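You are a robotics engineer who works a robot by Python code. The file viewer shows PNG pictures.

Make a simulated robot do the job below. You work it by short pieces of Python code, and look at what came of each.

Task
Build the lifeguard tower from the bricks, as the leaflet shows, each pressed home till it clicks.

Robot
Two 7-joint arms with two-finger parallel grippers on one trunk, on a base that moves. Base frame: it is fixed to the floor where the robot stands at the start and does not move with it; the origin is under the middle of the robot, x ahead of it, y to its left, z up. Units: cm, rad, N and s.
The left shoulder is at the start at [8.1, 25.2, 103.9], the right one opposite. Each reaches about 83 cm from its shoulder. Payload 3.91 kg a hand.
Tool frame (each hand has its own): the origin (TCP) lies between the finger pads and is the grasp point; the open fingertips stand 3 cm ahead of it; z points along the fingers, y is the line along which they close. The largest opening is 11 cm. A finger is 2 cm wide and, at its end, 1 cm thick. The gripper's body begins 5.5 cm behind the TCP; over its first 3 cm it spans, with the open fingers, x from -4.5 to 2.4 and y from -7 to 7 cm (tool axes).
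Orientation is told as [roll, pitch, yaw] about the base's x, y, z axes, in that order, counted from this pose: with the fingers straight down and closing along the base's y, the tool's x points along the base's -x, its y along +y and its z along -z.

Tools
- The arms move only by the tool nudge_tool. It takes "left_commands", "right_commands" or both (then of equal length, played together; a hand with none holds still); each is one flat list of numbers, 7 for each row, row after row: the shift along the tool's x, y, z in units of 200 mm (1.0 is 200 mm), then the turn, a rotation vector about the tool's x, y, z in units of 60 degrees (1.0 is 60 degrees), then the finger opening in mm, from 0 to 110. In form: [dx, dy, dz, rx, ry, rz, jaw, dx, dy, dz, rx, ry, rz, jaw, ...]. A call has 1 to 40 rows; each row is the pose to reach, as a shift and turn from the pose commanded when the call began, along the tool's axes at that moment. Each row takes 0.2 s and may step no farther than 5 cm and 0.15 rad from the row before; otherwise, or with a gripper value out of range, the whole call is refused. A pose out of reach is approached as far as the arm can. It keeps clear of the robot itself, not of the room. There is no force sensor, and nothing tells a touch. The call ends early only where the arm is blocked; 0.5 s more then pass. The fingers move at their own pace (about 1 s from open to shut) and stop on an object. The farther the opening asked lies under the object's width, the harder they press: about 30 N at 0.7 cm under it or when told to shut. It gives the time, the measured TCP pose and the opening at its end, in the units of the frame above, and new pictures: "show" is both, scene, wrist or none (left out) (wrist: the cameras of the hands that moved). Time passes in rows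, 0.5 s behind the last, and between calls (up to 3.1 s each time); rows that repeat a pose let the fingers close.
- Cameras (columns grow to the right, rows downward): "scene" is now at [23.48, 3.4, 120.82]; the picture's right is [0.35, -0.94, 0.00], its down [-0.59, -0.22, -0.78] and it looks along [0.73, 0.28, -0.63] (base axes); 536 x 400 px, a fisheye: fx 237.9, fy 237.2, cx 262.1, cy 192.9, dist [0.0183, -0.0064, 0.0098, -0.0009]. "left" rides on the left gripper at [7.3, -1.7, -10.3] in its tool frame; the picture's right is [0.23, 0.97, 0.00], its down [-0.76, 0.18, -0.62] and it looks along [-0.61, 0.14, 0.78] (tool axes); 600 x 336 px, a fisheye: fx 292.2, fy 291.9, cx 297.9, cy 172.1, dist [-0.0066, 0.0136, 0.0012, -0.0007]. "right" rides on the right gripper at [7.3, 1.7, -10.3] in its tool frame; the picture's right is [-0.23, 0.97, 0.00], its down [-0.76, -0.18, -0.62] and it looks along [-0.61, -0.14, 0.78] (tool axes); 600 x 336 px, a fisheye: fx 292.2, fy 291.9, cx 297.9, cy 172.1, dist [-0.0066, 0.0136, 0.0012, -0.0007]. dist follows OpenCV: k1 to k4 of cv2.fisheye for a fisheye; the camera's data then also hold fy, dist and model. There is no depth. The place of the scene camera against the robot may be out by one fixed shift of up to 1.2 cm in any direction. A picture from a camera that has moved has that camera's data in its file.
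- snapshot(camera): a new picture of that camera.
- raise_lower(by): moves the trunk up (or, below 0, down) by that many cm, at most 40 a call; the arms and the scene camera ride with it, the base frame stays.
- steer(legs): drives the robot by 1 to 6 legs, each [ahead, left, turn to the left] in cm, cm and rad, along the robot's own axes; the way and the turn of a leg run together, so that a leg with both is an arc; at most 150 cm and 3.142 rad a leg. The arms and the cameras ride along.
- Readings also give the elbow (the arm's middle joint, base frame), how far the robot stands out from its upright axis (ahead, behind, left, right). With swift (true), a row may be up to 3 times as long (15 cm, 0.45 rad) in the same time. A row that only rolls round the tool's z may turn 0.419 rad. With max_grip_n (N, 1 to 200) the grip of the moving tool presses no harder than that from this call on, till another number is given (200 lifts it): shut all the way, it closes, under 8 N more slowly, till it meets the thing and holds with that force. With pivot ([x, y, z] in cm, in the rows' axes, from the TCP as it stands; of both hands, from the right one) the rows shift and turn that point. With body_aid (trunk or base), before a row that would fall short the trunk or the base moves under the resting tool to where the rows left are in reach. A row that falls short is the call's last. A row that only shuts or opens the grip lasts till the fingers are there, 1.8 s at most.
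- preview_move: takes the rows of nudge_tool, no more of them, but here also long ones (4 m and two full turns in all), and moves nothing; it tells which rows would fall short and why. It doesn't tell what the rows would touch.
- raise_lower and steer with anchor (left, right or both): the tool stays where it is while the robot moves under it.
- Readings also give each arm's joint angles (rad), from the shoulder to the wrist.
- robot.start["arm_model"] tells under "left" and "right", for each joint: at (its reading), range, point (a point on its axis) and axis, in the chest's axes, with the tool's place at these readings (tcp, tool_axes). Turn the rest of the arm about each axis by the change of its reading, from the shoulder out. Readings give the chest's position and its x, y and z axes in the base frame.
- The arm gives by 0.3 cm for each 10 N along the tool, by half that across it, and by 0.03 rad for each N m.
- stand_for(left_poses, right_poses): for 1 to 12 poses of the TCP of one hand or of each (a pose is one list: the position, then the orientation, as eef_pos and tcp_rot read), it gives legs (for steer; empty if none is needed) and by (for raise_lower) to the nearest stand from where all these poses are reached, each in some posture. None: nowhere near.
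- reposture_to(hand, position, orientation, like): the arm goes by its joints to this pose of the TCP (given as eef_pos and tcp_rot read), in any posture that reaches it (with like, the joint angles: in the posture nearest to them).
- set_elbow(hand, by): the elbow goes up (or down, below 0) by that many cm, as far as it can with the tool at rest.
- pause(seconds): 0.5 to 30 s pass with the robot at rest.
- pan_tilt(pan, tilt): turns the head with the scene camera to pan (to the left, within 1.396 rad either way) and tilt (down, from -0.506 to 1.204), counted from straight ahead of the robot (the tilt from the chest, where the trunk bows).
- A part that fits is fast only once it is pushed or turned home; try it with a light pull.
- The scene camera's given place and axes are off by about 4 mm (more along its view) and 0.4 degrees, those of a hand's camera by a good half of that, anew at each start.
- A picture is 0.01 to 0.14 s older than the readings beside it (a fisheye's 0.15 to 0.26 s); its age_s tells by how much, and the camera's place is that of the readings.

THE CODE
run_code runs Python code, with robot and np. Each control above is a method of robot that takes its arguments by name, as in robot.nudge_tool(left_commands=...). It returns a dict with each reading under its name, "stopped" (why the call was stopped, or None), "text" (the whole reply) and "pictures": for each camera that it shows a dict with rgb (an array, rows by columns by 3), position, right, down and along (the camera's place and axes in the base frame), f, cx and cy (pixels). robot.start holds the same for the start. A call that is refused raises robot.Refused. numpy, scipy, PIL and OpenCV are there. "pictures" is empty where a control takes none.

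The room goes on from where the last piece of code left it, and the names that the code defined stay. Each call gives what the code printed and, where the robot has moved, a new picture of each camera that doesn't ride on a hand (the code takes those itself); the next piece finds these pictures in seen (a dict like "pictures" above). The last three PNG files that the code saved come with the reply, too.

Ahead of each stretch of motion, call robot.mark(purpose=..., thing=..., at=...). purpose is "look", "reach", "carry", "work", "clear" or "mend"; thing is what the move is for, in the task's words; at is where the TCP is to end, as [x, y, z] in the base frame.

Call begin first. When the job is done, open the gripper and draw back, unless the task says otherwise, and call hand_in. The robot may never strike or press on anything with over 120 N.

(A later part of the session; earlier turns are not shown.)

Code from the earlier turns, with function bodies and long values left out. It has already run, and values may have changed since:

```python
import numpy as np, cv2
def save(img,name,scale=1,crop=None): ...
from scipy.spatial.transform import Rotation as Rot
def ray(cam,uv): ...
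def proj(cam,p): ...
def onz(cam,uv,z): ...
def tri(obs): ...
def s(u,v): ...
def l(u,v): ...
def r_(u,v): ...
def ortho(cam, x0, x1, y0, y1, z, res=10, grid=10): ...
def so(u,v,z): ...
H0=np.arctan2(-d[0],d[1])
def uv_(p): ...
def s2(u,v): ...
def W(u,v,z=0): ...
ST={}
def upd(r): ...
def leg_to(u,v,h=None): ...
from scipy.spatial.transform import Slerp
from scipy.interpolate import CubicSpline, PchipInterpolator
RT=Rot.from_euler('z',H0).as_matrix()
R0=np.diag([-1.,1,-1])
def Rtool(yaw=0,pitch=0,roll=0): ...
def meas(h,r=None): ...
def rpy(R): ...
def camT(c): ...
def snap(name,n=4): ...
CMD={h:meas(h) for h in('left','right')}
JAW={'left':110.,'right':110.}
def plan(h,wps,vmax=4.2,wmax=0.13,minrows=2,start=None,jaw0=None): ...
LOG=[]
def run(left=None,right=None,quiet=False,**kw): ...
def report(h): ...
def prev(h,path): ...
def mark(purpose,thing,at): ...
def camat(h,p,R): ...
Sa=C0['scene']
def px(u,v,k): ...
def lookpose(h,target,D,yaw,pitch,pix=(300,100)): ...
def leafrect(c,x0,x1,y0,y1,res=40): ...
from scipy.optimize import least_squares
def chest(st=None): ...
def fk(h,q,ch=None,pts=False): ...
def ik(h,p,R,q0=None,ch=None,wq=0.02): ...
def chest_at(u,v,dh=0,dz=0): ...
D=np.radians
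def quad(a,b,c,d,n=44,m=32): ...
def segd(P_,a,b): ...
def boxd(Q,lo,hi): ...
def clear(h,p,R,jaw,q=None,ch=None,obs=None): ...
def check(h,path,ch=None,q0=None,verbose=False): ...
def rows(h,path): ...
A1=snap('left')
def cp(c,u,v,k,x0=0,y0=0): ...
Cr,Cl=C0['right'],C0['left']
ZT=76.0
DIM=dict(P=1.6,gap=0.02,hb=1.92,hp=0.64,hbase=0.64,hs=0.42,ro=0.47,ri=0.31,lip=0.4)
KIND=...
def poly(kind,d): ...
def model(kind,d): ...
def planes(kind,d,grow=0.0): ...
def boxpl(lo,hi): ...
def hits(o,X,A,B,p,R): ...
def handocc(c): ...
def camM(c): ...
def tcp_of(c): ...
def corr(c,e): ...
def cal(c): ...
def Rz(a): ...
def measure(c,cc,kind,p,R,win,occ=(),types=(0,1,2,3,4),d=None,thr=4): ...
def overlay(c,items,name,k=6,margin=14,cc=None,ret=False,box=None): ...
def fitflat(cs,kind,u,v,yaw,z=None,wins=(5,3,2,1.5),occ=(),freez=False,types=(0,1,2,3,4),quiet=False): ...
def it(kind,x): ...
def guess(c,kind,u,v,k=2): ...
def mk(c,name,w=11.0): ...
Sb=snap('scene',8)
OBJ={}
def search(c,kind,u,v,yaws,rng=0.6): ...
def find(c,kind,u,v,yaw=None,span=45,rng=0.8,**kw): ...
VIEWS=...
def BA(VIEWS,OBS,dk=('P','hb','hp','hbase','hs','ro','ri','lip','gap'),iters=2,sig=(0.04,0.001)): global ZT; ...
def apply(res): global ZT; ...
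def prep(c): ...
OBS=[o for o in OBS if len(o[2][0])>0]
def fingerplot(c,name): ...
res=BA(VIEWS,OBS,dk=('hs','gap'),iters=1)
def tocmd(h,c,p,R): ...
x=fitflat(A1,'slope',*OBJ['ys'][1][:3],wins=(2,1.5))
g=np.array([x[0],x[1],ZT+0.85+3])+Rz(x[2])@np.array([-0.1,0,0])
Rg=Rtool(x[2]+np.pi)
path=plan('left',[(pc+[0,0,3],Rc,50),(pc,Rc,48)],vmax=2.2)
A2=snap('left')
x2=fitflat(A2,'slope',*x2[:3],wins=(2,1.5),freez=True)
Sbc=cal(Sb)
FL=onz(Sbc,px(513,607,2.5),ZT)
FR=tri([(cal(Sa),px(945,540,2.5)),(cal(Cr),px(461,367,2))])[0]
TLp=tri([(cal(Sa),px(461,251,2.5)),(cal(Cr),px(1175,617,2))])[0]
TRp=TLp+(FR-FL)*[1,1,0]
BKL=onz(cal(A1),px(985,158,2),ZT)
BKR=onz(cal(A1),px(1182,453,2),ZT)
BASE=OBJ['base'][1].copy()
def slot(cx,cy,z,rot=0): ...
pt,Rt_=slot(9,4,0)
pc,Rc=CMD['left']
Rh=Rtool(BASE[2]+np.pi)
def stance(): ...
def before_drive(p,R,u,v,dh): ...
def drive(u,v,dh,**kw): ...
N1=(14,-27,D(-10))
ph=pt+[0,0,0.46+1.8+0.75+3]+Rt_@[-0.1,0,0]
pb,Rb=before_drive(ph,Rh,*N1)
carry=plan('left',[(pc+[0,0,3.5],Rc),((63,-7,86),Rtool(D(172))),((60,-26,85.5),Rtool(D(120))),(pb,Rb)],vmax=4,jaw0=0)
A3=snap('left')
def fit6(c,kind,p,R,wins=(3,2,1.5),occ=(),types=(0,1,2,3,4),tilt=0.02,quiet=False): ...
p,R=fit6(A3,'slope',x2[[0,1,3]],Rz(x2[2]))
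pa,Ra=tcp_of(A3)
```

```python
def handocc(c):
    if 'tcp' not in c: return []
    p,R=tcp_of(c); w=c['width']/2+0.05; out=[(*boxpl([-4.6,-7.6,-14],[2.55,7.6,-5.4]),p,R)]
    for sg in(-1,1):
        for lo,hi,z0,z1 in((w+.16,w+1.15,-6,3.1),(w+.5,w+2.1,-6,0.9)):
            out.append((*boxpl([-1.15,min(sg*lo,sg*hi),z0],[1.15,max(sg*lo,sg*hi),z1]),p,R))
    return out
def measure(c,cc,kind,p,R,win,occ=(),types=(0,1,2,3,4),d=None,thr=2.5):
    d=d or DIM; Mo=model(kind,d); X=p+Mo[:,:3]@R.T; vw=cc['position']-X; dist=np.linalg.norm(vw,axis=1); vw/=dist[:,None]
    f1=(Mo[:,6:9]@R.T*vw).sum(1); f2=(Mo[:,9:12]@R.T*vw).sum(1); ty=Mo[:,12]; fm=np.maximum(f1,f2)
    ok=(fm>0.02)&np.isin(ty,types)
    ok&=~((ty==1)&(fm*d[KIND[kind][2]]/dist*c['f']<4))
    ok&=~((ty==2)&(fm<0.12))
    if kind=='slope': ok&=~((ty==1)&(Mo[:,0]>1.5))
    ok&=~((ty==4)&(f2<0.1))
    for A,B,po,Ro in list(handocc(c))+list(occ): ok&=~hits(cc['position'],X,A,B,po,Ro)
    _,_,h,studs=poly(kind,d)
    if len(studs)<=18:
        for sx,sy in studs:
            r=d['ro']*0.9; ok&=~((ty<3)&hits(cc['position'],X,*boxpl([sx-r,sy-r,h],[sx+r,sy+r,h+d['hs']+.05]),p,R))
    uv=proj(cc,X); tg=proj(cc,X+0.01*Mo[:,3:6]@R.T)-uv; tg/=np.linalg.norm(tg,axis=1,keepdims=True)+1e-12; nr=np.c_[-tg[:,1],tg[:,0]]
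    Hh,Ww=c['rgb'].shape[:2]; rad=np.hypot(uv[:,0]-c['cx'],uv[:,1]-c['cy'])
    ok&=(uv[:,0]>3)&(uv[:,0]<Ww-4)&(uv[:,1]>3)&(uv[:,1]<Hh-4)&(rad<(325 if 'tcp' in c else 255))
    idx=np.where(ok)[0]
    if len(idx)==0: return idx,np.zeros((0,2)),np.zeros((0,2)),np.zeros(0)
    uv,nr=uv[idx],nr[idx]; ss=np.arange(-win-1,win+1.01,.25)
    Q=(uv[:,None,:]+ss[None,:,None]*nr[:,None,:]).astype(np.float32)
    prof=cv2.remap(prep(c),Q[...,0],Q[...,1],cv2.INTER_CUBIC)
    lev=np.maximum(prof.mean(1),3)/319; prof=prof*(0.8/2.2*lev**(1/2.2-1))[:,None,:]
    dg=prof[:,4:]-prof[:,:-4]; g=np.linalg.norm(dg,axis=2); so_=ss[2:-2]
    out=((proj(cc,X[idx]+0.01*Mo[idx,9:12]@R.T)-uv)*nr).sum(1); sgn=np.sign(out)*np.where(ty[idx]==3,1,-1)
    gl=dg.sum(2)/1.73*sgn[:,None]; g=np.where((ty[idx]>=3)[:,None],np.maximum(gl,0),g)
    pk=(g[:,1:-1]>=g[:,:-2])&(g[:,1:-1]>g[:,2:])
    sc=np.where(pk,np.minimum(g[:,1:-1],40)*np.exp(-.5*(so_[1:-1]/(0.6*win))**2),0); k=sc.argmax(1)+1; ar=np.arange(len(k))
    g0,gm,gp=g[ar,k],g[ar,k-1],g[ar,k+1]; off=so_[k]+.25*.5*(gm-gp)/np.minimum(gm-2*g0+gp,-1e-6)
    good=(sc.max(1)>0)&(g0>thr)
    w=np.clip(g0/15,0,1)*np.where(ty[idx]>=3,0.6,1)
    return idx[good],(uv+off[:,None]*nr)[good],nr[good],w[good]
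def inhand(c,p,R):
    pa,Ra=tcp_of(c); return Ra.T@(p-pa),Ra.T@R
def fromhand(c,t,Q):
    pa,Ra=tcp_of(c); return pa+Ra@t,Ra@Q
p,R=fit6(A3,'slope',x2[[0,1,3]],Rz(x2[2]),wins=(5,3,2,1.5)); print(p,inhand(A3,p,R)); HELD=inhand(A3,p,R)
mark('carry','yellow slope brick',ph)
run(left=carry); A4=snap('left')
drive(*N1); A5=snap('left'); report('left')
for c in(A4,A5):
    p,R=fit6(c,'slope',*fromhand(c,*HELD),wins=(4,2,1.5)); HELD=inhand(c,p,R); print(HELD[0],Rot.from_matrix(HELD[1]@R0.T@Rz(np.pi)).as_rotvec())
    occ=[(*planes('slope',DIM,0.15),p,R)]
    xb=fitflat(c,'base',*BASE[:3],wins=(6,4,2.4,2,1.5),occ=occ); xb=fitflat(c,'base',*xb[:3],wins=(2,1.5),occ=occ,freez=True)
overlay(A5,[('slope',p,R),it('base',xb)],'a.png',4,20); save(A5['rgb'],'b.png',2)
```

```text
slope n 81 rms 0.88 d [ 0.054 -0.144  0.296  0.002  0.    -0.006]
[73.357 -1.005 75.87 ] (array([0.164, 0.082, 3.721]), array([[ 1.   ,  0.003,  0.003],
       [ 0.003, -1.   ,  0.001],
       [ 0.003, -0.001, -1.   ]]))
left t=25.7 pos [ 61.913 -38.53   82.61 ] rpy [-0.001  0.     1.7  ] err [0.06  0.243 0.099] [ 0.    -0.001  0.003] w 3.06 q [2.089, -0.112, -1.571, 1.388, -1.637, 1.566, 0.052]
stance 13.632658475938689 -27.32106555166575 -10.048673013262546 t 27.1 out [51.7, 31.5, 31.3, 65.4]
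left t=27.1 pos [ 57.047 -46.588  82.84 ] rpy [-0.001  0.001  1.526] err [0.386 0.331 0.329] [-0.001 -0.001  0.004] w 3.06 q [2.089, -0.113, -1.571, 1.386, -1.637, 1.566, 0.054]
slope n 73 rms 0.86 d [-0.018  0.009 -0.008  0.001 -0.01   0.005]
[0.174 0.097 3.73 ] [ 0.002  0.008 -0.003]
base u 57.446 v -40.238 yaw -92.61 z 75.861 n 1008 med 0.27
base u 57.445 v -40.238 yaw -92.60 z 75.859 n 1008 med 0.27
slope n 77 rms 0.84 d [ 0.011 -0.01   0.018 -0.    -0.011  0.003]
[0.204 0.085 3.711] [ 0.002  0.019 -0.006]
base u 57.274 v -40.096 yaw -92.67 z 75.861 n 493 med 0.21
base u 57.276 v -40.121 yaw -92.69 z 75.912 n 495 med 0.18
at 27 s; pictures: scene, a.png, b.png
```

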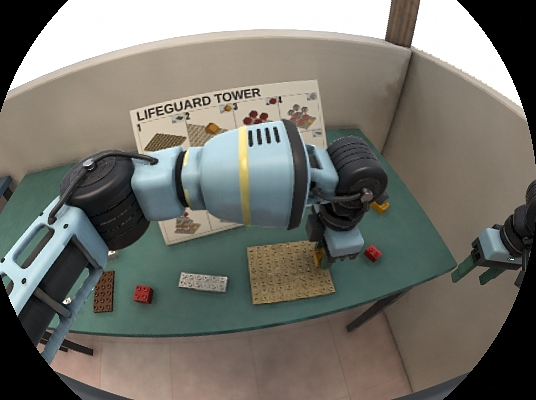

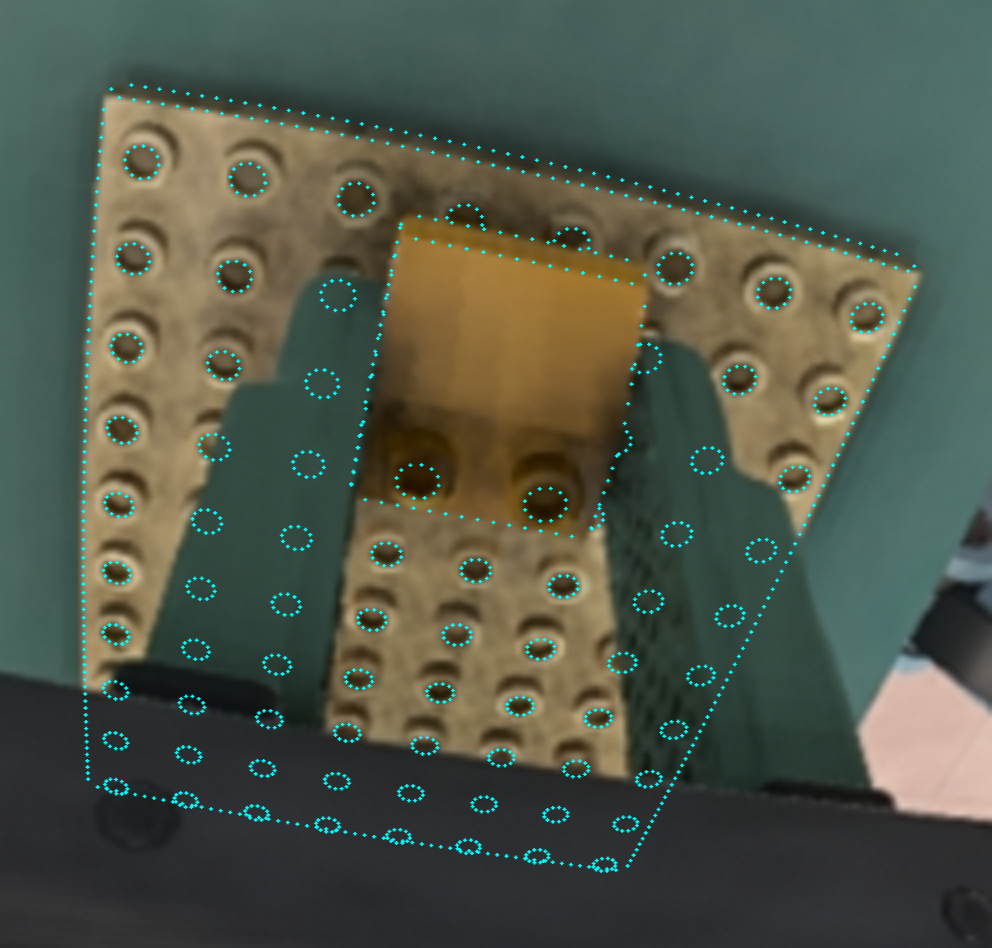

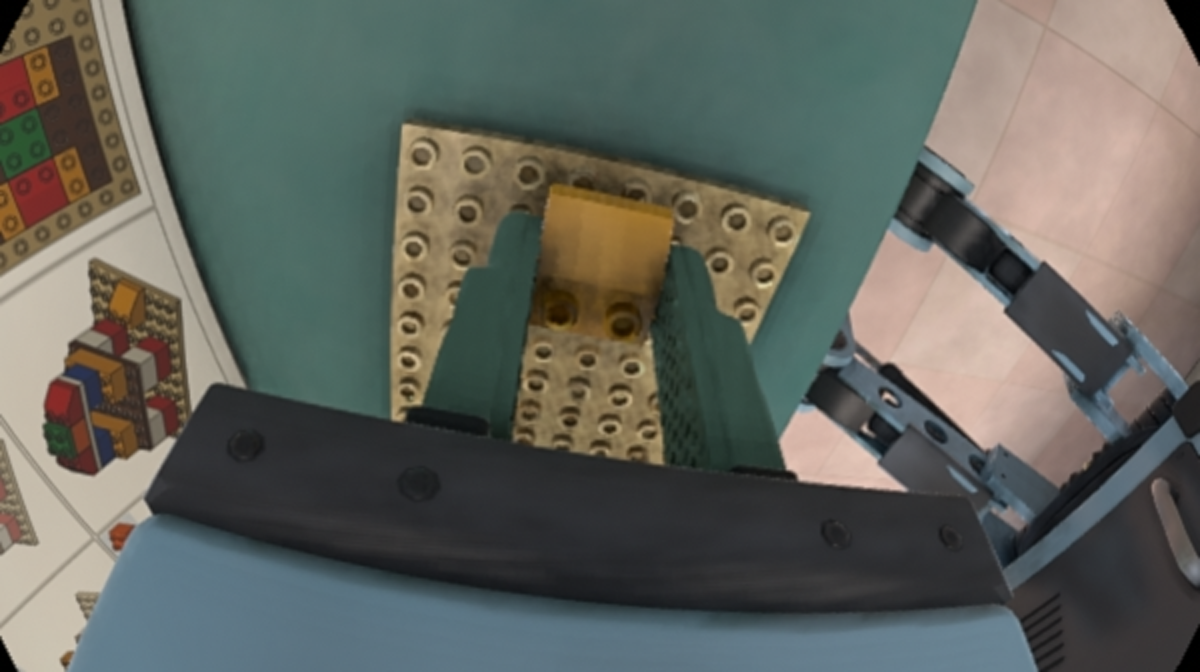

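```python
PLACED=[]   # (name,kind,cx,cy,z,rot)
def placed_items(): return [(k,*slot(cx,cy,z,rot)) for n,k,cx,cy,z,rot in PLACED]
def fitbuild(c,held=None,wins=(4,2.4,2,1.5),freez=True,quiet=False,x0=None):
    """pose of baseplate plus placed parts in this picture"""
    global BASE
    cc=cal(c); x=BASE.copy() if x0 is None else x0.copy(); keep=BASE
    for win in wins:
        BASE=x.copy(); items=[it('base',x)]+placed_items(); ms=[]
        for j,(k,p,R) in enumerate(items):
            occ=[(*planes(k2,DIM,0.06),p2,R2) for j2,(k2,p2,R2) in enumerate(items) if j2!=j and p2[2]>p[2]+0.1]
            occ+=[(*planes(k2,DIM,-0.05),p2,R2) for j2,(k2,p2,R2) in enumerate(items) if j2!=j and p2[2]<=p[2]+0.1 and j2>0]
            if held is not None:
                A,B=planes(held[0],DIM,0.15); B=B+np.where(A[:,2]>.9,.45,0); occ.append((A,B,held[1],held[2]))
            ty=(0,1,2,3,4) if win<2.5 else (0,1,2)
            i,t,n,w=measure(c,cc,k,p,R,win,occ,ty)
            Xl=((p+model(k,DIM)[i,:3]@R.T)-x[[0,1,3]])@Rz(x[2]); ms.append((Xl,t,n,w))
        Xl,t,n,w=[np.concatenate(a) for a in zip(*ms)]
        def f(y):
            z=y[3] if len(y)>3 else x[3]
            return ((proj(cc,np.array([y[0],y[1],z])+Xl@Rz(y[2]).T)-t)*n).sum(1)*w
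        s_=least_squares(f,x if(freez and win<2.5) else x[:3],loss='cauchy',f_scale=max(.3,win/5)); x[:len(s_.x)]=s_.x
    BASE=keep
    if not quiet: print('build u %.3f v %.3f yaw %.2f z %.3f'%(x[0],x[1],np.degrees(x[2]),x[3]),'n',len(w),'med %.2f'%np.median(abs(s_.fun)))
    return x
def fitheld(c,kind,t,Q,wins=(3,2,1.5),zs=0.03,tilt=0.003,quiet=False):
    cc=cal(c); Mo=model(kind,DIM); pa,Ra=tcp_of(c); x=np.zeros(6)
    def pose(y): return pa+Ra@(t+y[:3]),Ra@Rot.from_rotvec(y[3:]).as_matrix()@Q
    for win in wins:
        i,tt,n,w=measure(c,cc,kind,*pose(x),win,(),(0,1,2,3,4) if win<2.5 else (0,1,2))
        def f(y):
            a,b=pose(y); e=((proj(cc,a+Mo[i,:3]@b.T)-tt)*n).sum(1)*w/max(.4,win/5)
            return np.r_[np.sign(e)*np.sqrt(np.log1p(e*e))*0.6,y[3:5]/tilt,y[2]/zs,y[5]/0.01]
        s_=least_squares(f,x+1e-5); x=s_.x
    if not quiet: print('held',kind,'n',len(i),'rms %.2f'%np.sqrt(np.mean(s_.fun**2)),'t',t+x[:3],'d',x)
    return t+x[:3],Rot.from_rotvec(x[3:]).as_matrix()@Q
def offset(c,held,tgt):
    p,R=fromhand(c,*held); pt,Rt=tgt
    return Rt.T@(p-pt),Rot.from_matrix(Rt.T@R).as_rotvec()
def cmd_for(h,c,held,tgt,dz):
    pt,Rt=tgt; R=Rt@held[1].T; p=pt+[0,0,dz]-R@held[0]
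    return tocmd(h,c,p,R)
pa,Ra=tcp_of(A3); Q0=Ra.T@Rz(D(29.7)); t0_=np.array([0.17,0.085,pa[2]-ZT])
for c in(A3,A4,A5): HELD=fitheld(c,'slope',t0_,Q0)
BASE=fitbuild(A5,('slope',*fromhand(A5,*HELD)),x0=xb); print(tcp_of(A5)[0],meas('left')[0],CMD['left'][0])
TG=slot(9,4,0); print(offset(A5,HELD,TG))
pc,Rc=cmd_for('left',A5,HELD,TG,0.46+0.3)
mark('carry','yellow slope brick',pc)
run(left=plan('left',[(pc,Rc)],vmax=1.2)); A6=snap('left')
HELD=fitheld(A6,'slope',t0_,Q0); BASE=fitbuild(A6,('slope',*fromhand(A6,*HELD))); TG=slot(9,4,0); print(offset(A6,HELD,TG),tcp_of(A6)[0])
overlay(A6,[('slope',*fromhand(A6,*HELD)),it('base',BASE)],'a.png',8,box=(230,70,380,200))
```

```text
held slope n 82 rms 0.46 t [0.16  0.087 3.732] d [-0.01   0.002  0.002  0.    -0.    -0.   ]
held slope n 74 rms 0.44 t [0.16  0.102 3.732] d [-0.01   0.017  0.001  0.     0.    -0.003]
held slope n 77 rms 0.43 t [0.165 0.094 3.731] d [-0.005  0.009  0.     0.     0.    -0.003]
build u 57.276 v -40.120 yaw -92.69 z 75.911 n 487 med 0.18
[ 57.184 -46.291  82.582] [ 57.047 -46.588  82.84 ] [ 56.662 -46.918  82.511]
(array([-0.074,  0.109,  2.3  ]), array([0.001, 0.004, 0.004]))
left t=28.1 pos [ 56.982 -46.542  81.06 ] rpy [-0.001  0.001  1.526] err [0.429 0.43  0.09 ] [ 0.003 -0.002  0.008] w 3.06 q [2.065, -0.117, -1.592, 1.379, -1.658, 1.543, 0.052]
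held slope n 77 rms 0.43 t [0.168 0.084 3.721] d [-0.002 -0.001 -0.009  0.     0.    -0.003]
build u 57.113 v -40.265 yaw -92.70 z 75.920 n 440 med 0.19
(array([0.043, 0.053, 0.811]), array([-0.002,  0.004,  0.004])) [ 56.957 -46.545  81.093]
at 28 s; pictures: scene, a.png
```

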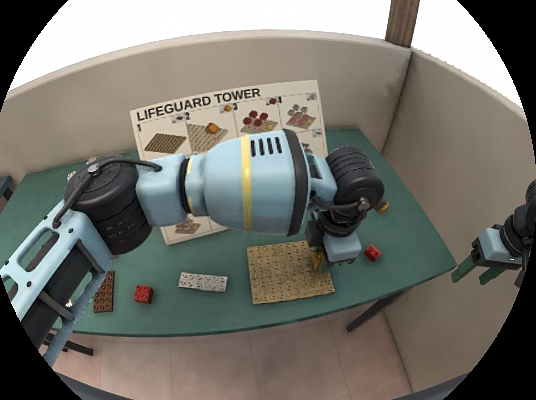

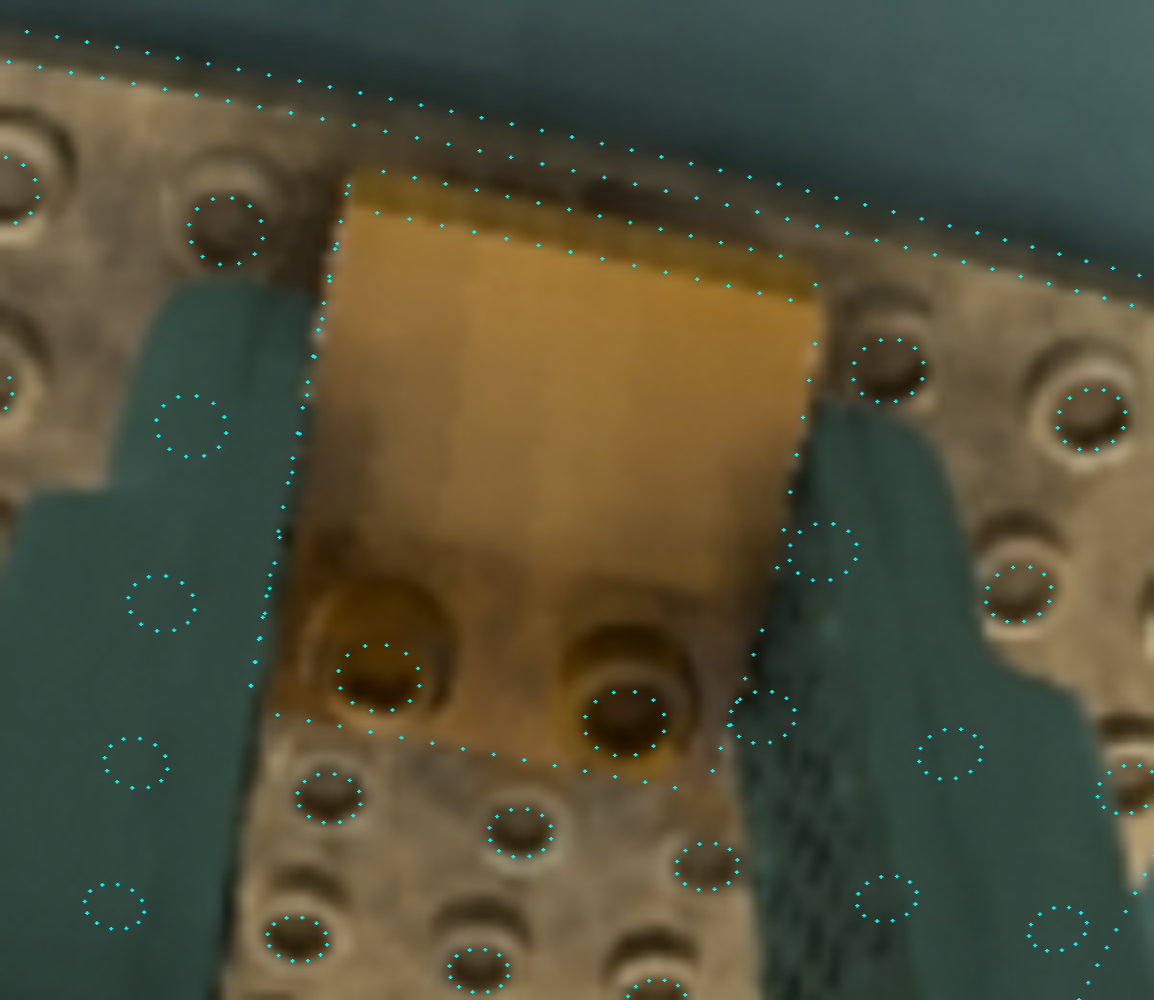

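```python
def state(h,kind,slotargs,t0,Q0,zs=0.03,show=None,box=(230,70,380,200),k=8):
    global BASE
    c=snap(h,3); held=fitheld(c,kind,t0,Q0,zs=zs,quiet=True); BASE=fitbuild(c,(kind,*fromhand(c,*held)),quiet=True); tg=slot(*slotargs)
    o,r=offset(c,held,tg); pa,Ra=tcp_of(c)
    print('  off',o,'rot',r,'held',held[0],'base',BASE[[0,1,3]],'%.2f'%np.degrees(BASE[2]),'tcp-cmd',pa-CMD[h][0],'w',ST[h+'_width'])
    if show: overlay(c,[(kind,*fromhand(c,*held)),it('base',BASE)]+placed_items(),show,k,box=box)
    return c,held,tg
def line(h,p,R=None,n=3,jaw=None):
    p0,Ra=CMD[h]; R=Ra if R is None else R; sl=Slerp([0,1],Rot.from_matrix([Ra,R])); j=JAW[h] if jaw is None else jaw
    return [(p0+(np.array(p)-p0)*s,sl(s).as_matrix(),JAW[h]+(j-JAW[h])*s) for s in np.arange(1,n+1)/n]
print(tcp_of(A6)[0]-CMD['left'][0])
pc,Rc=cmd_for('left',A6,HELD,TG,-0.3)
mark('work','yellow slope brick',pc)
p1=pc+[0,0,0.85]
run(left=[(p1,Rc,0.),(p1-[0,0,.3],Rc,0.),(p1-[0,0,.6],Rc,0.),(pc,Rc,0.)])
A7,H7,TG=state('left','slope',(9,4,0),HELD[0],Q0,zs=0.1,show='a.png')
```

```text
[0.404 0.427 0.123]
left t=29.2 pos [ 56.923 -46.573  80.6  ] rpy [-0.003  0.01   1.52 ] err [0.427 0.339 0.742] [-0.002 -0.002  0.006] w 3.06 q [2.054, -0.11, -1.597, 1.386, -1.67, 1.529, 0.047]
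  off [-0.017 -0.011  0.263] rot [ 0.001 -0.006 -0.003] held [0.175 0.085 3.707] base [ 57.336 -40.271  75.946] -92.77 tcp-cmd [0.607 0.469 0.696] w 3.06
at 29 s; pictures: scene, a.png
```

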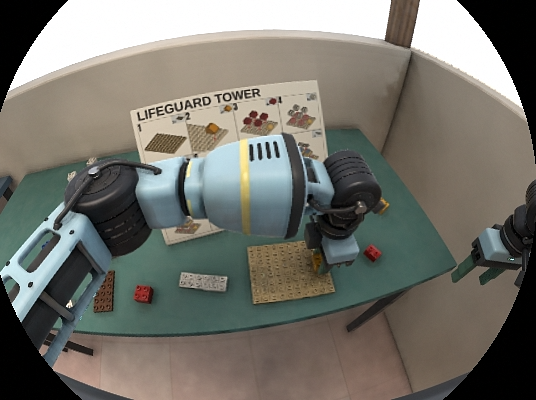

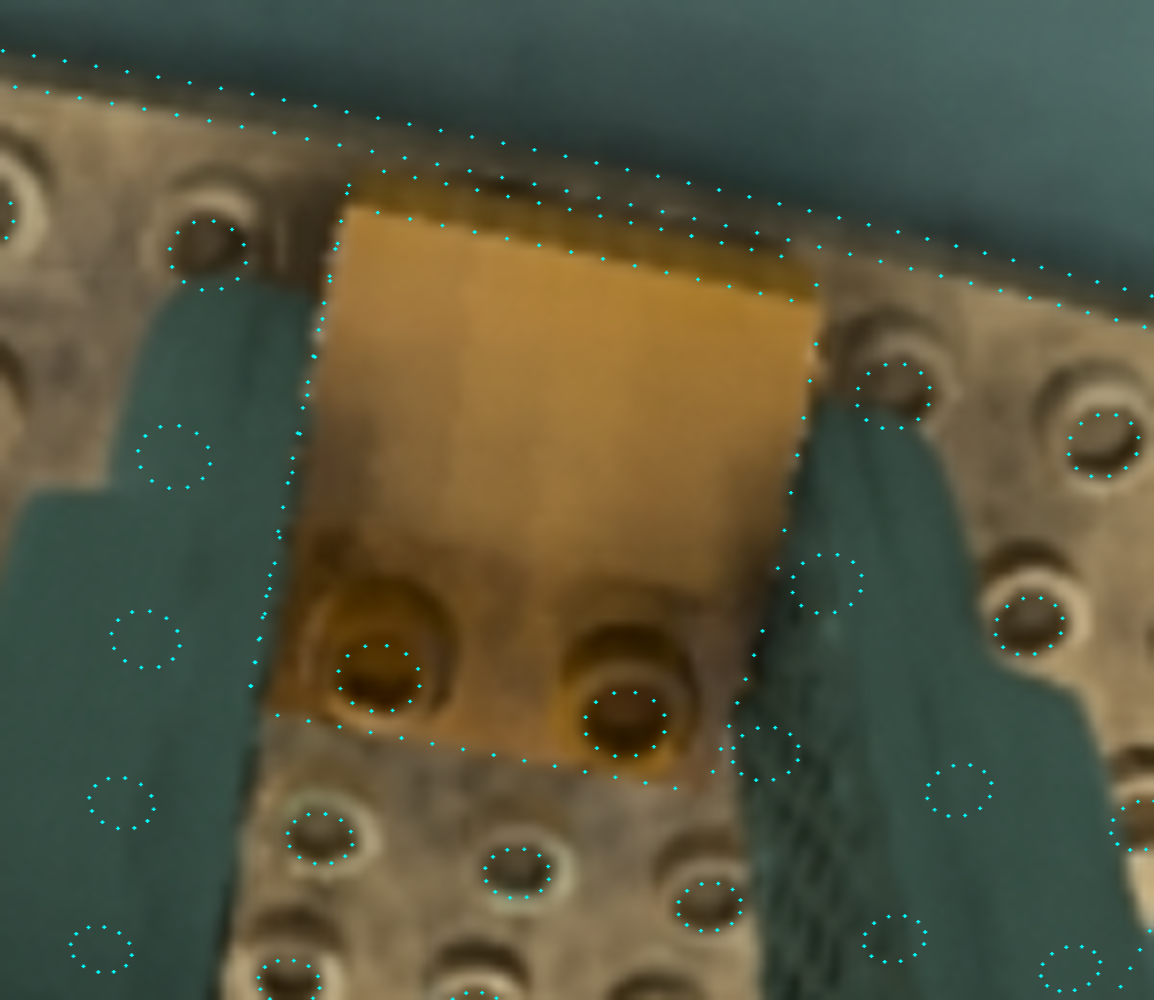

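```python
run(left=line('left',CMD['left'][0]-[0,0,0.5],n=2))
A8,H8,TG=state('left','slope',(9,4,0),HELD[0],Q0,zs=0.1,show='a.png')
```

```text
left t=29.8 pos [ 56.873 -46.575  80.3  ] rpy [-0.001  0.008  1.52 ] err [0.377 0.338 0.942] [0.    0.    0.006] w 3.06 q [2.049, -0.112, -1.599, 1.379, -1.67, 1.525, 0.042]
  off [-0.019  0.005 -0.01 ] rot [-0.001 -0.005  0.001] held [0.177 0.082 3.702] base [ 57.165 -40.358  76.015] -92.96 tcp-cmd [0.439 0.384 0.986] w 3.06
at 30 s; pictures: scene, a.png
```

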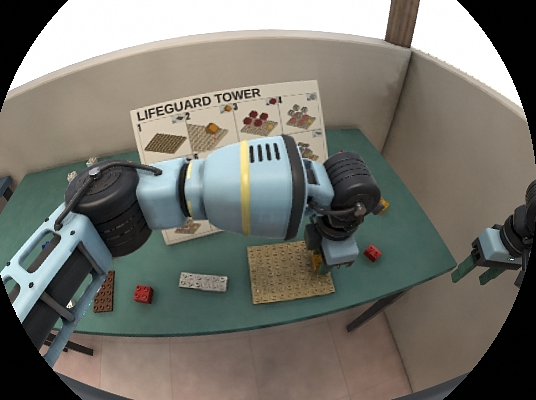

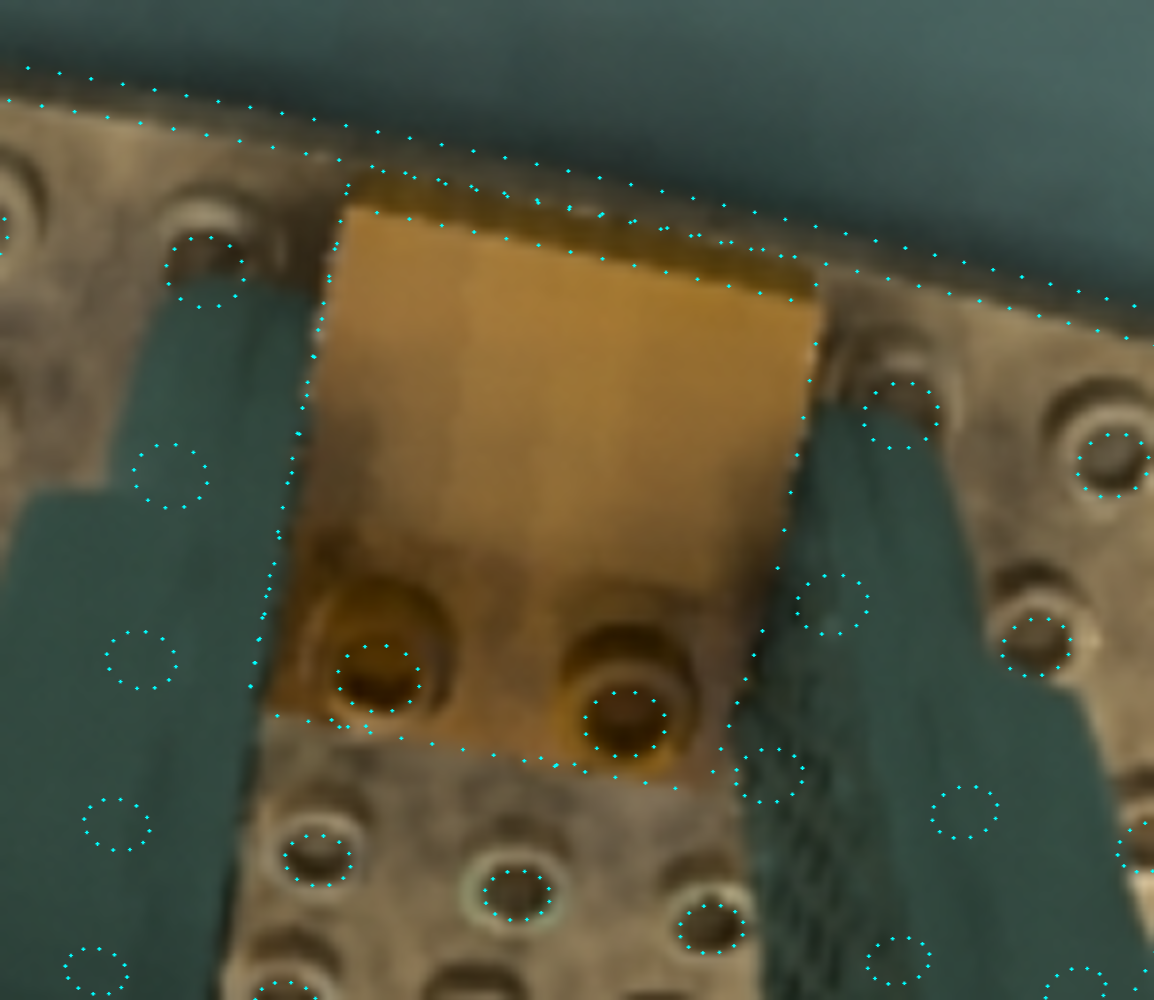

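```python
run(left=line('left',CMD['left'][0]+[0,0,0.8+0.18],n=2))
A9,H9,TG=state('left','slope',(9,4,0),HELD[0],Q0,zs=0.1,show='a.png')
```

```text
left t=30.6 pos [ 56.867 -46.583  80.32 ] rpy [0.    0.01  1.518] err [ 0.371  0.33  -0.018] [-0.002  0.001  0.004] w 3.06 q [2.053, -0.11, -1.597, 1.391, -1.669, 1.527, 0.049]
  off [-0.013 -0.003 -0.012] rot [ 0.    -0.007 -0.002] held [0.175 0.079 3.707] base [ 57.262 -40.357  76.115] -92.86 tcp-cmd [0.53  0.384 0.11 ] w 3.06
at 31 s; pictures: scene, a.png
```

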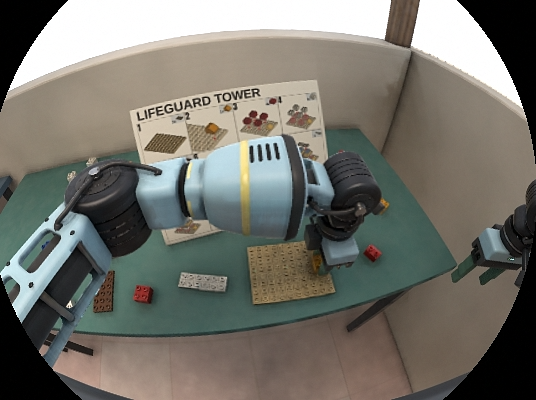

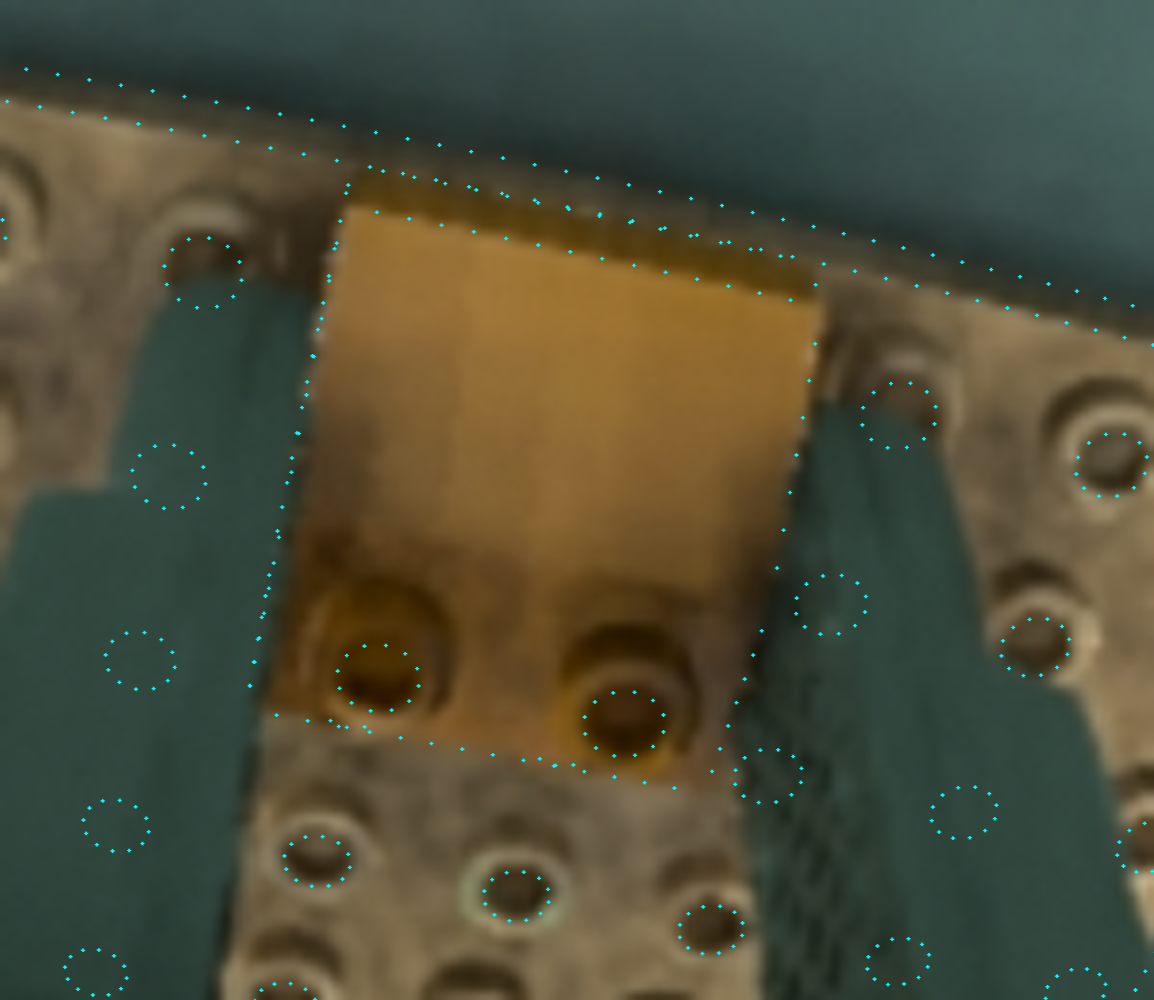

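```python
PLACED.append(('ys','slope',9,4,0,0))
BASE=np.array([57.25,-40.3,D(-92.8),ZT+0.05])
CMD['left']=(CMD['left'][0]+[0.42,0.40,0.1],Rz(0.005)@CMD['left'][1])
LAST={}
def near_yaw(a,ref,step=np.pi/2): return a+np.round((ref-a)/step)*step
def grasp_pose(name,yaw,tip,off=(0,0)):
    kind,x=OBJ[name]; return np.array([x[0],x[1],ZT+tip+3])+Rz(x[2])@np.array([off[0],off[1],0]),Rtool(yaw)
def see(h,name,c=None,show='a.png',wins=(8,5,2.4,2,1.5),rng=0.6,span=3,occ=()):
    c=c or snap(h,3); kind,x=OBJ[name]
    y=fitflat(c,kind,*search(c,kind,x[0],x[1],x[2]+D(np.arange(-span,span+.1,1.5)),rng),wins=(2.4,2,1.5),occ=occ); OBJ[name]=(kind,y)
    t,Q=inhand(c,y[[0,1,3]],Rz(y[2])); print('  in tool axes',t,'yaw err %.2f'%np.degrees(near_yaw(np.arctan2(Q[1,0],Q[0,0]),0)))
    if show: overlay(c,[it(kind,y)],show,6,45)
    LAST[h]=c; return c
def release(h,jaw,up=3.5):
    p,R=CMD[h]; return [(p-[0,0,0.12],R,jaw)],(p+[0,0,up],R,jaw)
yaw=near_yaw(OBJ['r1'][1][2],D(87)); g,Rg=grasp_pose('r1',yaw,0.85)
rel,up=release('left',46.)
path=rel+plan('left',[up,((56.3,-28,85.5),Rg,50),(g+[0,-0.3,3.5],Rg,52),(g,Rg,52)],vmax=3.8,start=rel[0][:2],jaw0=46.)
check('left',path); print(prev('left',path))
mark('clear','yellow slope brick',up[0]); run(left=rel,quiet=True)
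mark('reach','red 2x2 brick',g); run(left=path[1:]); c=see('left','r1')
```

```text
left 14 rows {'leaf': (8.4, 'fing', 13), 'wall': (39.5, 'cam', 0)} ikerr 0.00 q [ 1.998  1.039 -1.592  2.346 -1.737  1.515 -0.241] elbow [ 49.644  19.987 100.921]
every row is in reach
left t=34.4 pos [ 55.246 -10.322  79.91 ] rpy [ 0.001 -0.003  1.418] err [-0.026 -0.045  0.199] [0.003 0.001 0.   ] w 5.18 q [1.991, 1.033, -1.576, 2.347, -1.731, 1.529, -0.234]
b22 u 55.191 v -10.204 yaw -8.18 z 75.861 n 140 med 0.40
  in tool axes [0.018 0.064 4.195] yaw err -0.37
at 34 s; pictures: scene, a.png
```

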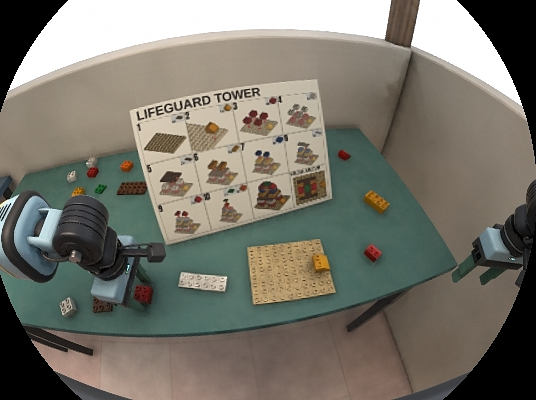

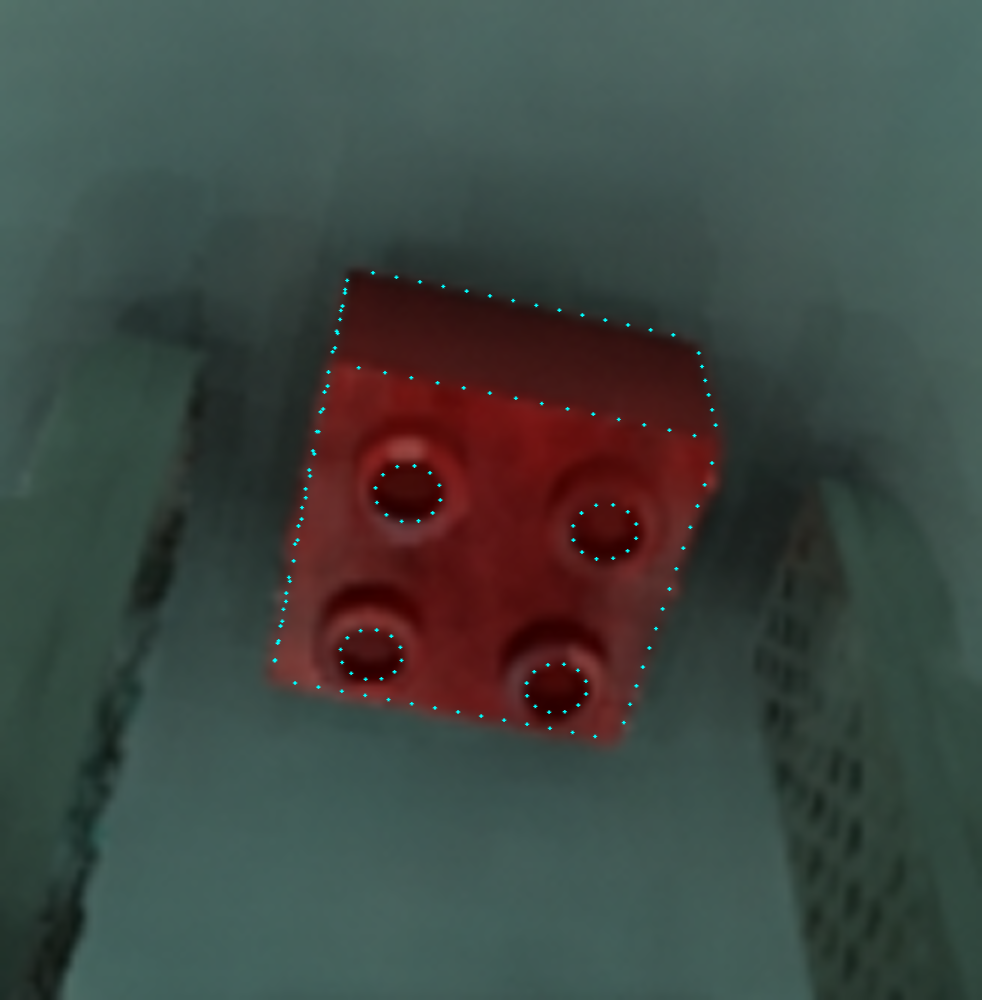

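```python
for cc_,kind,x in((c,'b22',OBJ['r1'][1]),(A2,'slope',x2),(A3,'slope',np.array([73.36,-1.0,D(29.7),ZT]))):
    for types in((0,1,2,3,4),(0,1,2),(3,4)):
        y=fitflat(cc_,kind,*x[:3],z=x[3],wins=(2.4,2,1.5,1.5),freez=True,types=types,quiet=True); print(kind,types,inhand(cc_,y[[0,1,3]],Rz(y[2]))[0],np.degrees(y[2]))
    print('  cam z',tcp_of(cc_)[0][2]-ZT,'eef z',cc_['tcp'][0][2]-ZT)
print(fk('left',ST['left_joint angles'])[0]-[0,0,ZT],ST['chest position'])
```

```text
b22 (0, 1, 2, 3, 4) [0.12  0.035 3.971] -8.479310109280078
b22 (0, 1, 2) [0.11  0.035 3.992] -8.502977851137885
b22 (3, 4) [0.189 0.029 3.845] -9.203074460417394
  cam z 4.195141612641677 eef z 4.049269913666308
slope (0, 1, 2, 3, 4) [ 0.202 -0.078  3.986] 29.765427362041684
slope (0, 1, 2) [ 0.197 -0.077  3.997] 29.765147771732074
slope (3, 4) [ 0.324 -0.116  3.798] 30.27201457421469
  cam z 3.731287470096973 eef z 3.7292699136663146
slope (0, 1, 2, 3, 4) [0.16  0.086 3.731] 29.66798638381366
slope (0, 1, 2) [0.157 0.088 3.739] 29.64650292068557
slope (3, 4) [0.356 0.062 3.453] 30.090220532119403
  cam z 3.7304505280788476 eef z 3.7192699136663094
[ 55.147 -10.302   4.1  ] [32.57, -11.29, 105.19]
at 34 s; pictures: none, as the robot has not moved
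```

```python
r=robot.snapshot(camera='left'); print(r['text'],r['taken'],r['pictures']['left']['age_s'])
c2=snap('left',3); x=OBJ['r1'][1]
y=fitflat(c2,'b22',*x[:3],wins=(4,2.4,2,1.5,1.5),freez=True); print(inhand(c2,y[[0,1,3]],Rz(y[2]))[0],tcp_of(c2)[0],tcp_of(c)[0])
print(LOG[-1]['text'])
save(np.clip(128+4*(c2['rgb']*(c['rgb'].mean()/c2['rgb'].mean())-c['rgb'].astype(int)),0,255).astype(np.uint8),'d.png',2)
```

```text
taken  0.23
b22 u 55.205 v -10.309 yaw -8.46 z 76.079 n 141 med 0.23
[0.118 0.035 3.976] [ 55.264 -10.227  80.056] [ 55.264 -10.227  80.056]
clock: 34.4
left_eef_pos: [51.14, 23.31, 79.91]
left_tcp_rot: [0.001, -0.003, 2.03]
left_width: 5.18
left_joint angles: [1.991, 1.033, -1.576, 2.347, -1.731, 1.529, -0.234]
left_elbow: [29.18, 44.77, 100.96]
right_eef_pos: [76.12, -36.47, 87.03]
right_tcp_rot: [0.0, 0.002, 0.178]
right_width: 7.03
right_joint angles: [2.068, 1.614, -1.414, 2.309, -1.52, 1.621, -2.183]
right_elbow: [60.63, -63.12, 104.22]
left joints allow a turn about the tool's z of: [2.793, -3.142]
trunk travel left (down, up): [-30.3, 21.1]
robot x, y, heading: [26.85, -14.52, 0.437]
stands out: [43.6, 31.5, 58.6, 65.4]
chest position: [32.57, -11.29, 105.19]
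chest axes: [[0.7536, 0.3561, -0.5525], [-0.4272, 0.9041, 0.0], [0.4995, 0.2361, 0.8335]]
head pan, tilt: [-0.002, 0.799]
at 34 s; pictures: d.png
```

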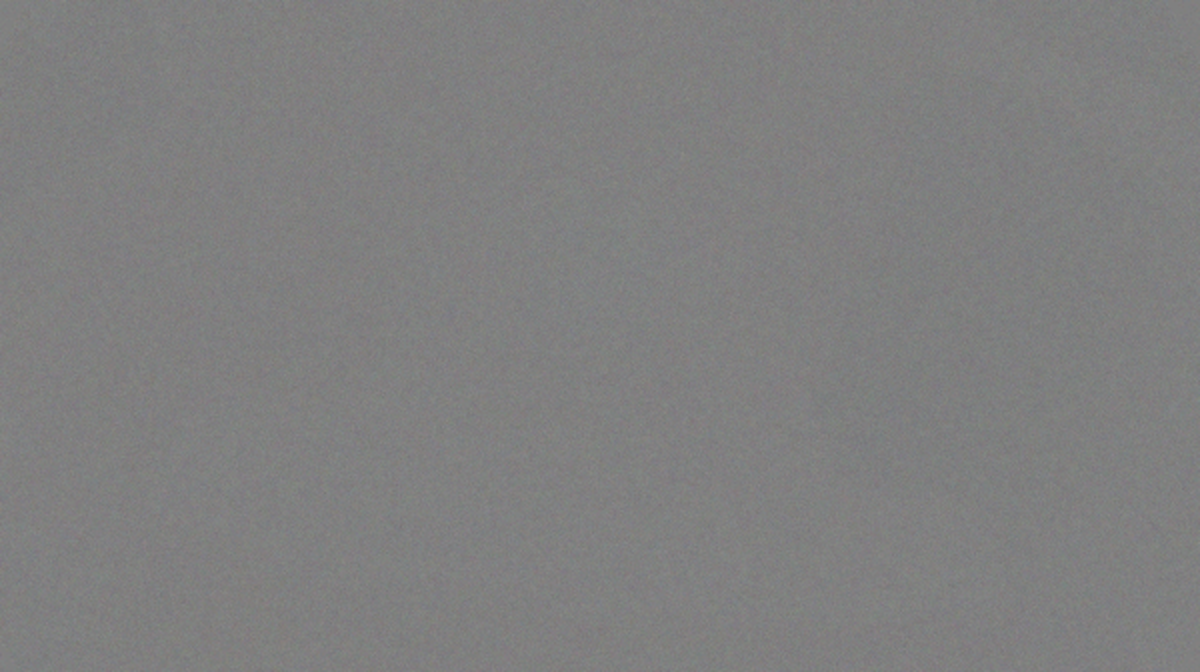

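```python
def plan(h,wps,vmax=4.2,wmax=0.135,start=None,jaw0=None,tail=(.45,.14,.02),head=(.5,)):
    p0,Ra=CMD[h] if start is None else start
    ps=[p0]+[np.array(w[0],float) for w in wps]; Rs=[Ra]+[w[1] for w in wps]
    js=[JAW[h] if jaw0 is None else jaw0]
    for w in wps: js.append(js[-1] if len(w)<3 or w[2] is None else w[2])
    seg=[max(np.linalg.norm(ps[i+1]-ps[i])/vmax,Rot.from_matrix(Rs[i].T@Rs[i+1]).magnitude()/wmax,1e-3) for i in range(len(wps))]
    t=np.r_[0,np.cumsum(seg)]
    f=PchipInterpolator(t,np.array(ps))
    sl=Slerp(t,Rot.from_matrix(np.array(Rs)))
    tt=np.linspace(0,t[-1],500); pp=f(tt); rr=sl(tt)
    ds=np.maximum(np.linalg.norm(np.diff(pp,axis=0),axis=1)/vmax,(rr[:-1].inv()*rr[1:]).magnitude()/wmax)+1e-9
    s=np.r_[0,np.cumsum(ds)]
    n=max(0,int(np.ceil(s[-1]-sum(head)-sum(tail))))
    w=np.r_[head,np.ones(n),tail]
    k=np.cumsum(w)/w.sum()*s[-1]
    ti=np.clip(np.interp(k,s,tt),0,t[-1])
    return [(f(x),sl(x).as_matrix(),float(np.interp(x,t,js))) for x in ti]
HOLD={}
def grip(h,name,dz=0.0,adj=None,thing=''):
    """rows that close on the part; sets the expected in-hand pose"""
    c=LAST[h]; kind,x=OBJ[name]
    y=fitflat(c,kind,*x[:3],wins=(2.4,2,1.5,1.5),freez=True,quiet=True); t,Q=inhand(c,y[[0,1,3]],Rz(y[2]))
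    p,R=CMD[h]; d=np.zeros(3) if adj is None else np.array(adj,float); d[2]+=dz
    t=t-d; t[1]=YOFF[h]; a=np.arctan2(Q[1,0],Q[0,0]); Q=Rz(near_yaw(a,a*0+np.round(a/(np.pi/2))*np.pi/2)*0+np.round(a/(np.pi/2))*np.pi/2-a)@Q
    HOLD[h]=(name,kind,t,Q); p=p+R@d
    return ([(p,R,JAW[h])] if np.linalg.norm(d)>0.02 else [])+[(p,R,0.)]
YOFF={'left':0.085,'right':0.0}
def hover_pose(h,sl,dz,sym=np.pi/2,toolyaw=D(87)):
    name,kind,t,Q=HOLD[h]; best=None
    for k in range(int(round(2*np.pi/sym))):
        a=(sl[0],sl[1],sl[2],sl[3]+k*sym); pt,Rt=slot(*a); R=Rt@Q.T; e=abs((rpy(R)[2]-toolyaw+np.pi)%(2*np.pi)-np.pi)
        if best is None or e<best[0]: best=(e,a,pt+[0,0,dz]-R@t,R)
    TGT[h]=best[1]; return best[2],best[3]
TGT={}
def look(h,show='a.png',zs=0.08,**kw):
    name,kind,t,Q=HOLD[h]; c,held,tg=state(h,kind,TGT[h],t,Q,zs=zs,show=show,**kw); LAST[h]=c; CUR[h]=(c,held,tg); return offset(c,held,tg)
CUR={}
LAST['left']=c2
gr=grip('left','r1',dz=0.12); print(HOLD['left'])
ph,Rh=hover_pose('left',(6,6,0,0),0.46+0.45); print(ph,TGT)
p,R,_=gr[-1]
carry=plan('left',[(p+[0,0,3.5],R),((58.5,-27,85),Rh),(ph+[0,0.3,2.2],Rh),(ph,Rh)],vmax=3.8,start=(p,R),jaw0=0)
check('left',carry); print(prev('left',gr+carry))
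mark('reach','red 2x2 brick',p); run(left=gr)
mark('carry','red 2x2 brick',ph); run(left=carry); o=look('left')
```

```text
('r1', 'b22', array([0.11 , 0.085, 3.875]), array([[ 0.   , -1.   , -0.007],
       [-1.   , -0.   ,  0.003],
       [-0.003,  0.007, -1.   ]]))
[ 60.468 -41.976  81.337] {'left': (6, 6, 0, 1.5707963267948966)}
left 13 rows {'leaf': (7.8, 'body', 11), 'wall': (42.5, 'wrist', 9)} ikerr 0.00 q [ 2.065  0.021 -1.572  1.448 -1.659  1.564 -0.02 ] elbow [ 58.411 -11.331 101.031]
every row is in reach
left t=35.4 pos [ 55.171 -10.306  79.85 ] rpy [ 0.001 -0.003  1.42 ] err [-0.1   -0.03   0.259] [0.003 0.001 0.002] w 3.06 q [1.988, 1.033, -1.578, 2.346, -1.737, 1.527, -0.234]
left t=38.4 pos [ 60.418 -42.015  81.39 ] rpy [ 0.002 -0.003  1.523] err [-0.049 -0.038  0.053] [-0.004 -0.001  0.001] w 3.06 q [2.059, 0.023, -1.562, 1.452, -1.665, 1.567, -0.019]
  off [0.144 0.063 1.05 ] rot [-0.004 -0.001  0.011] held [0.124 0.083 3.877] base [ 57.218 -40.398  75.843] -93.04 tcp-cmd [ 0.107 -0.022  0.073] w 3.06
at 38 s; pictures: scene, a.png
```

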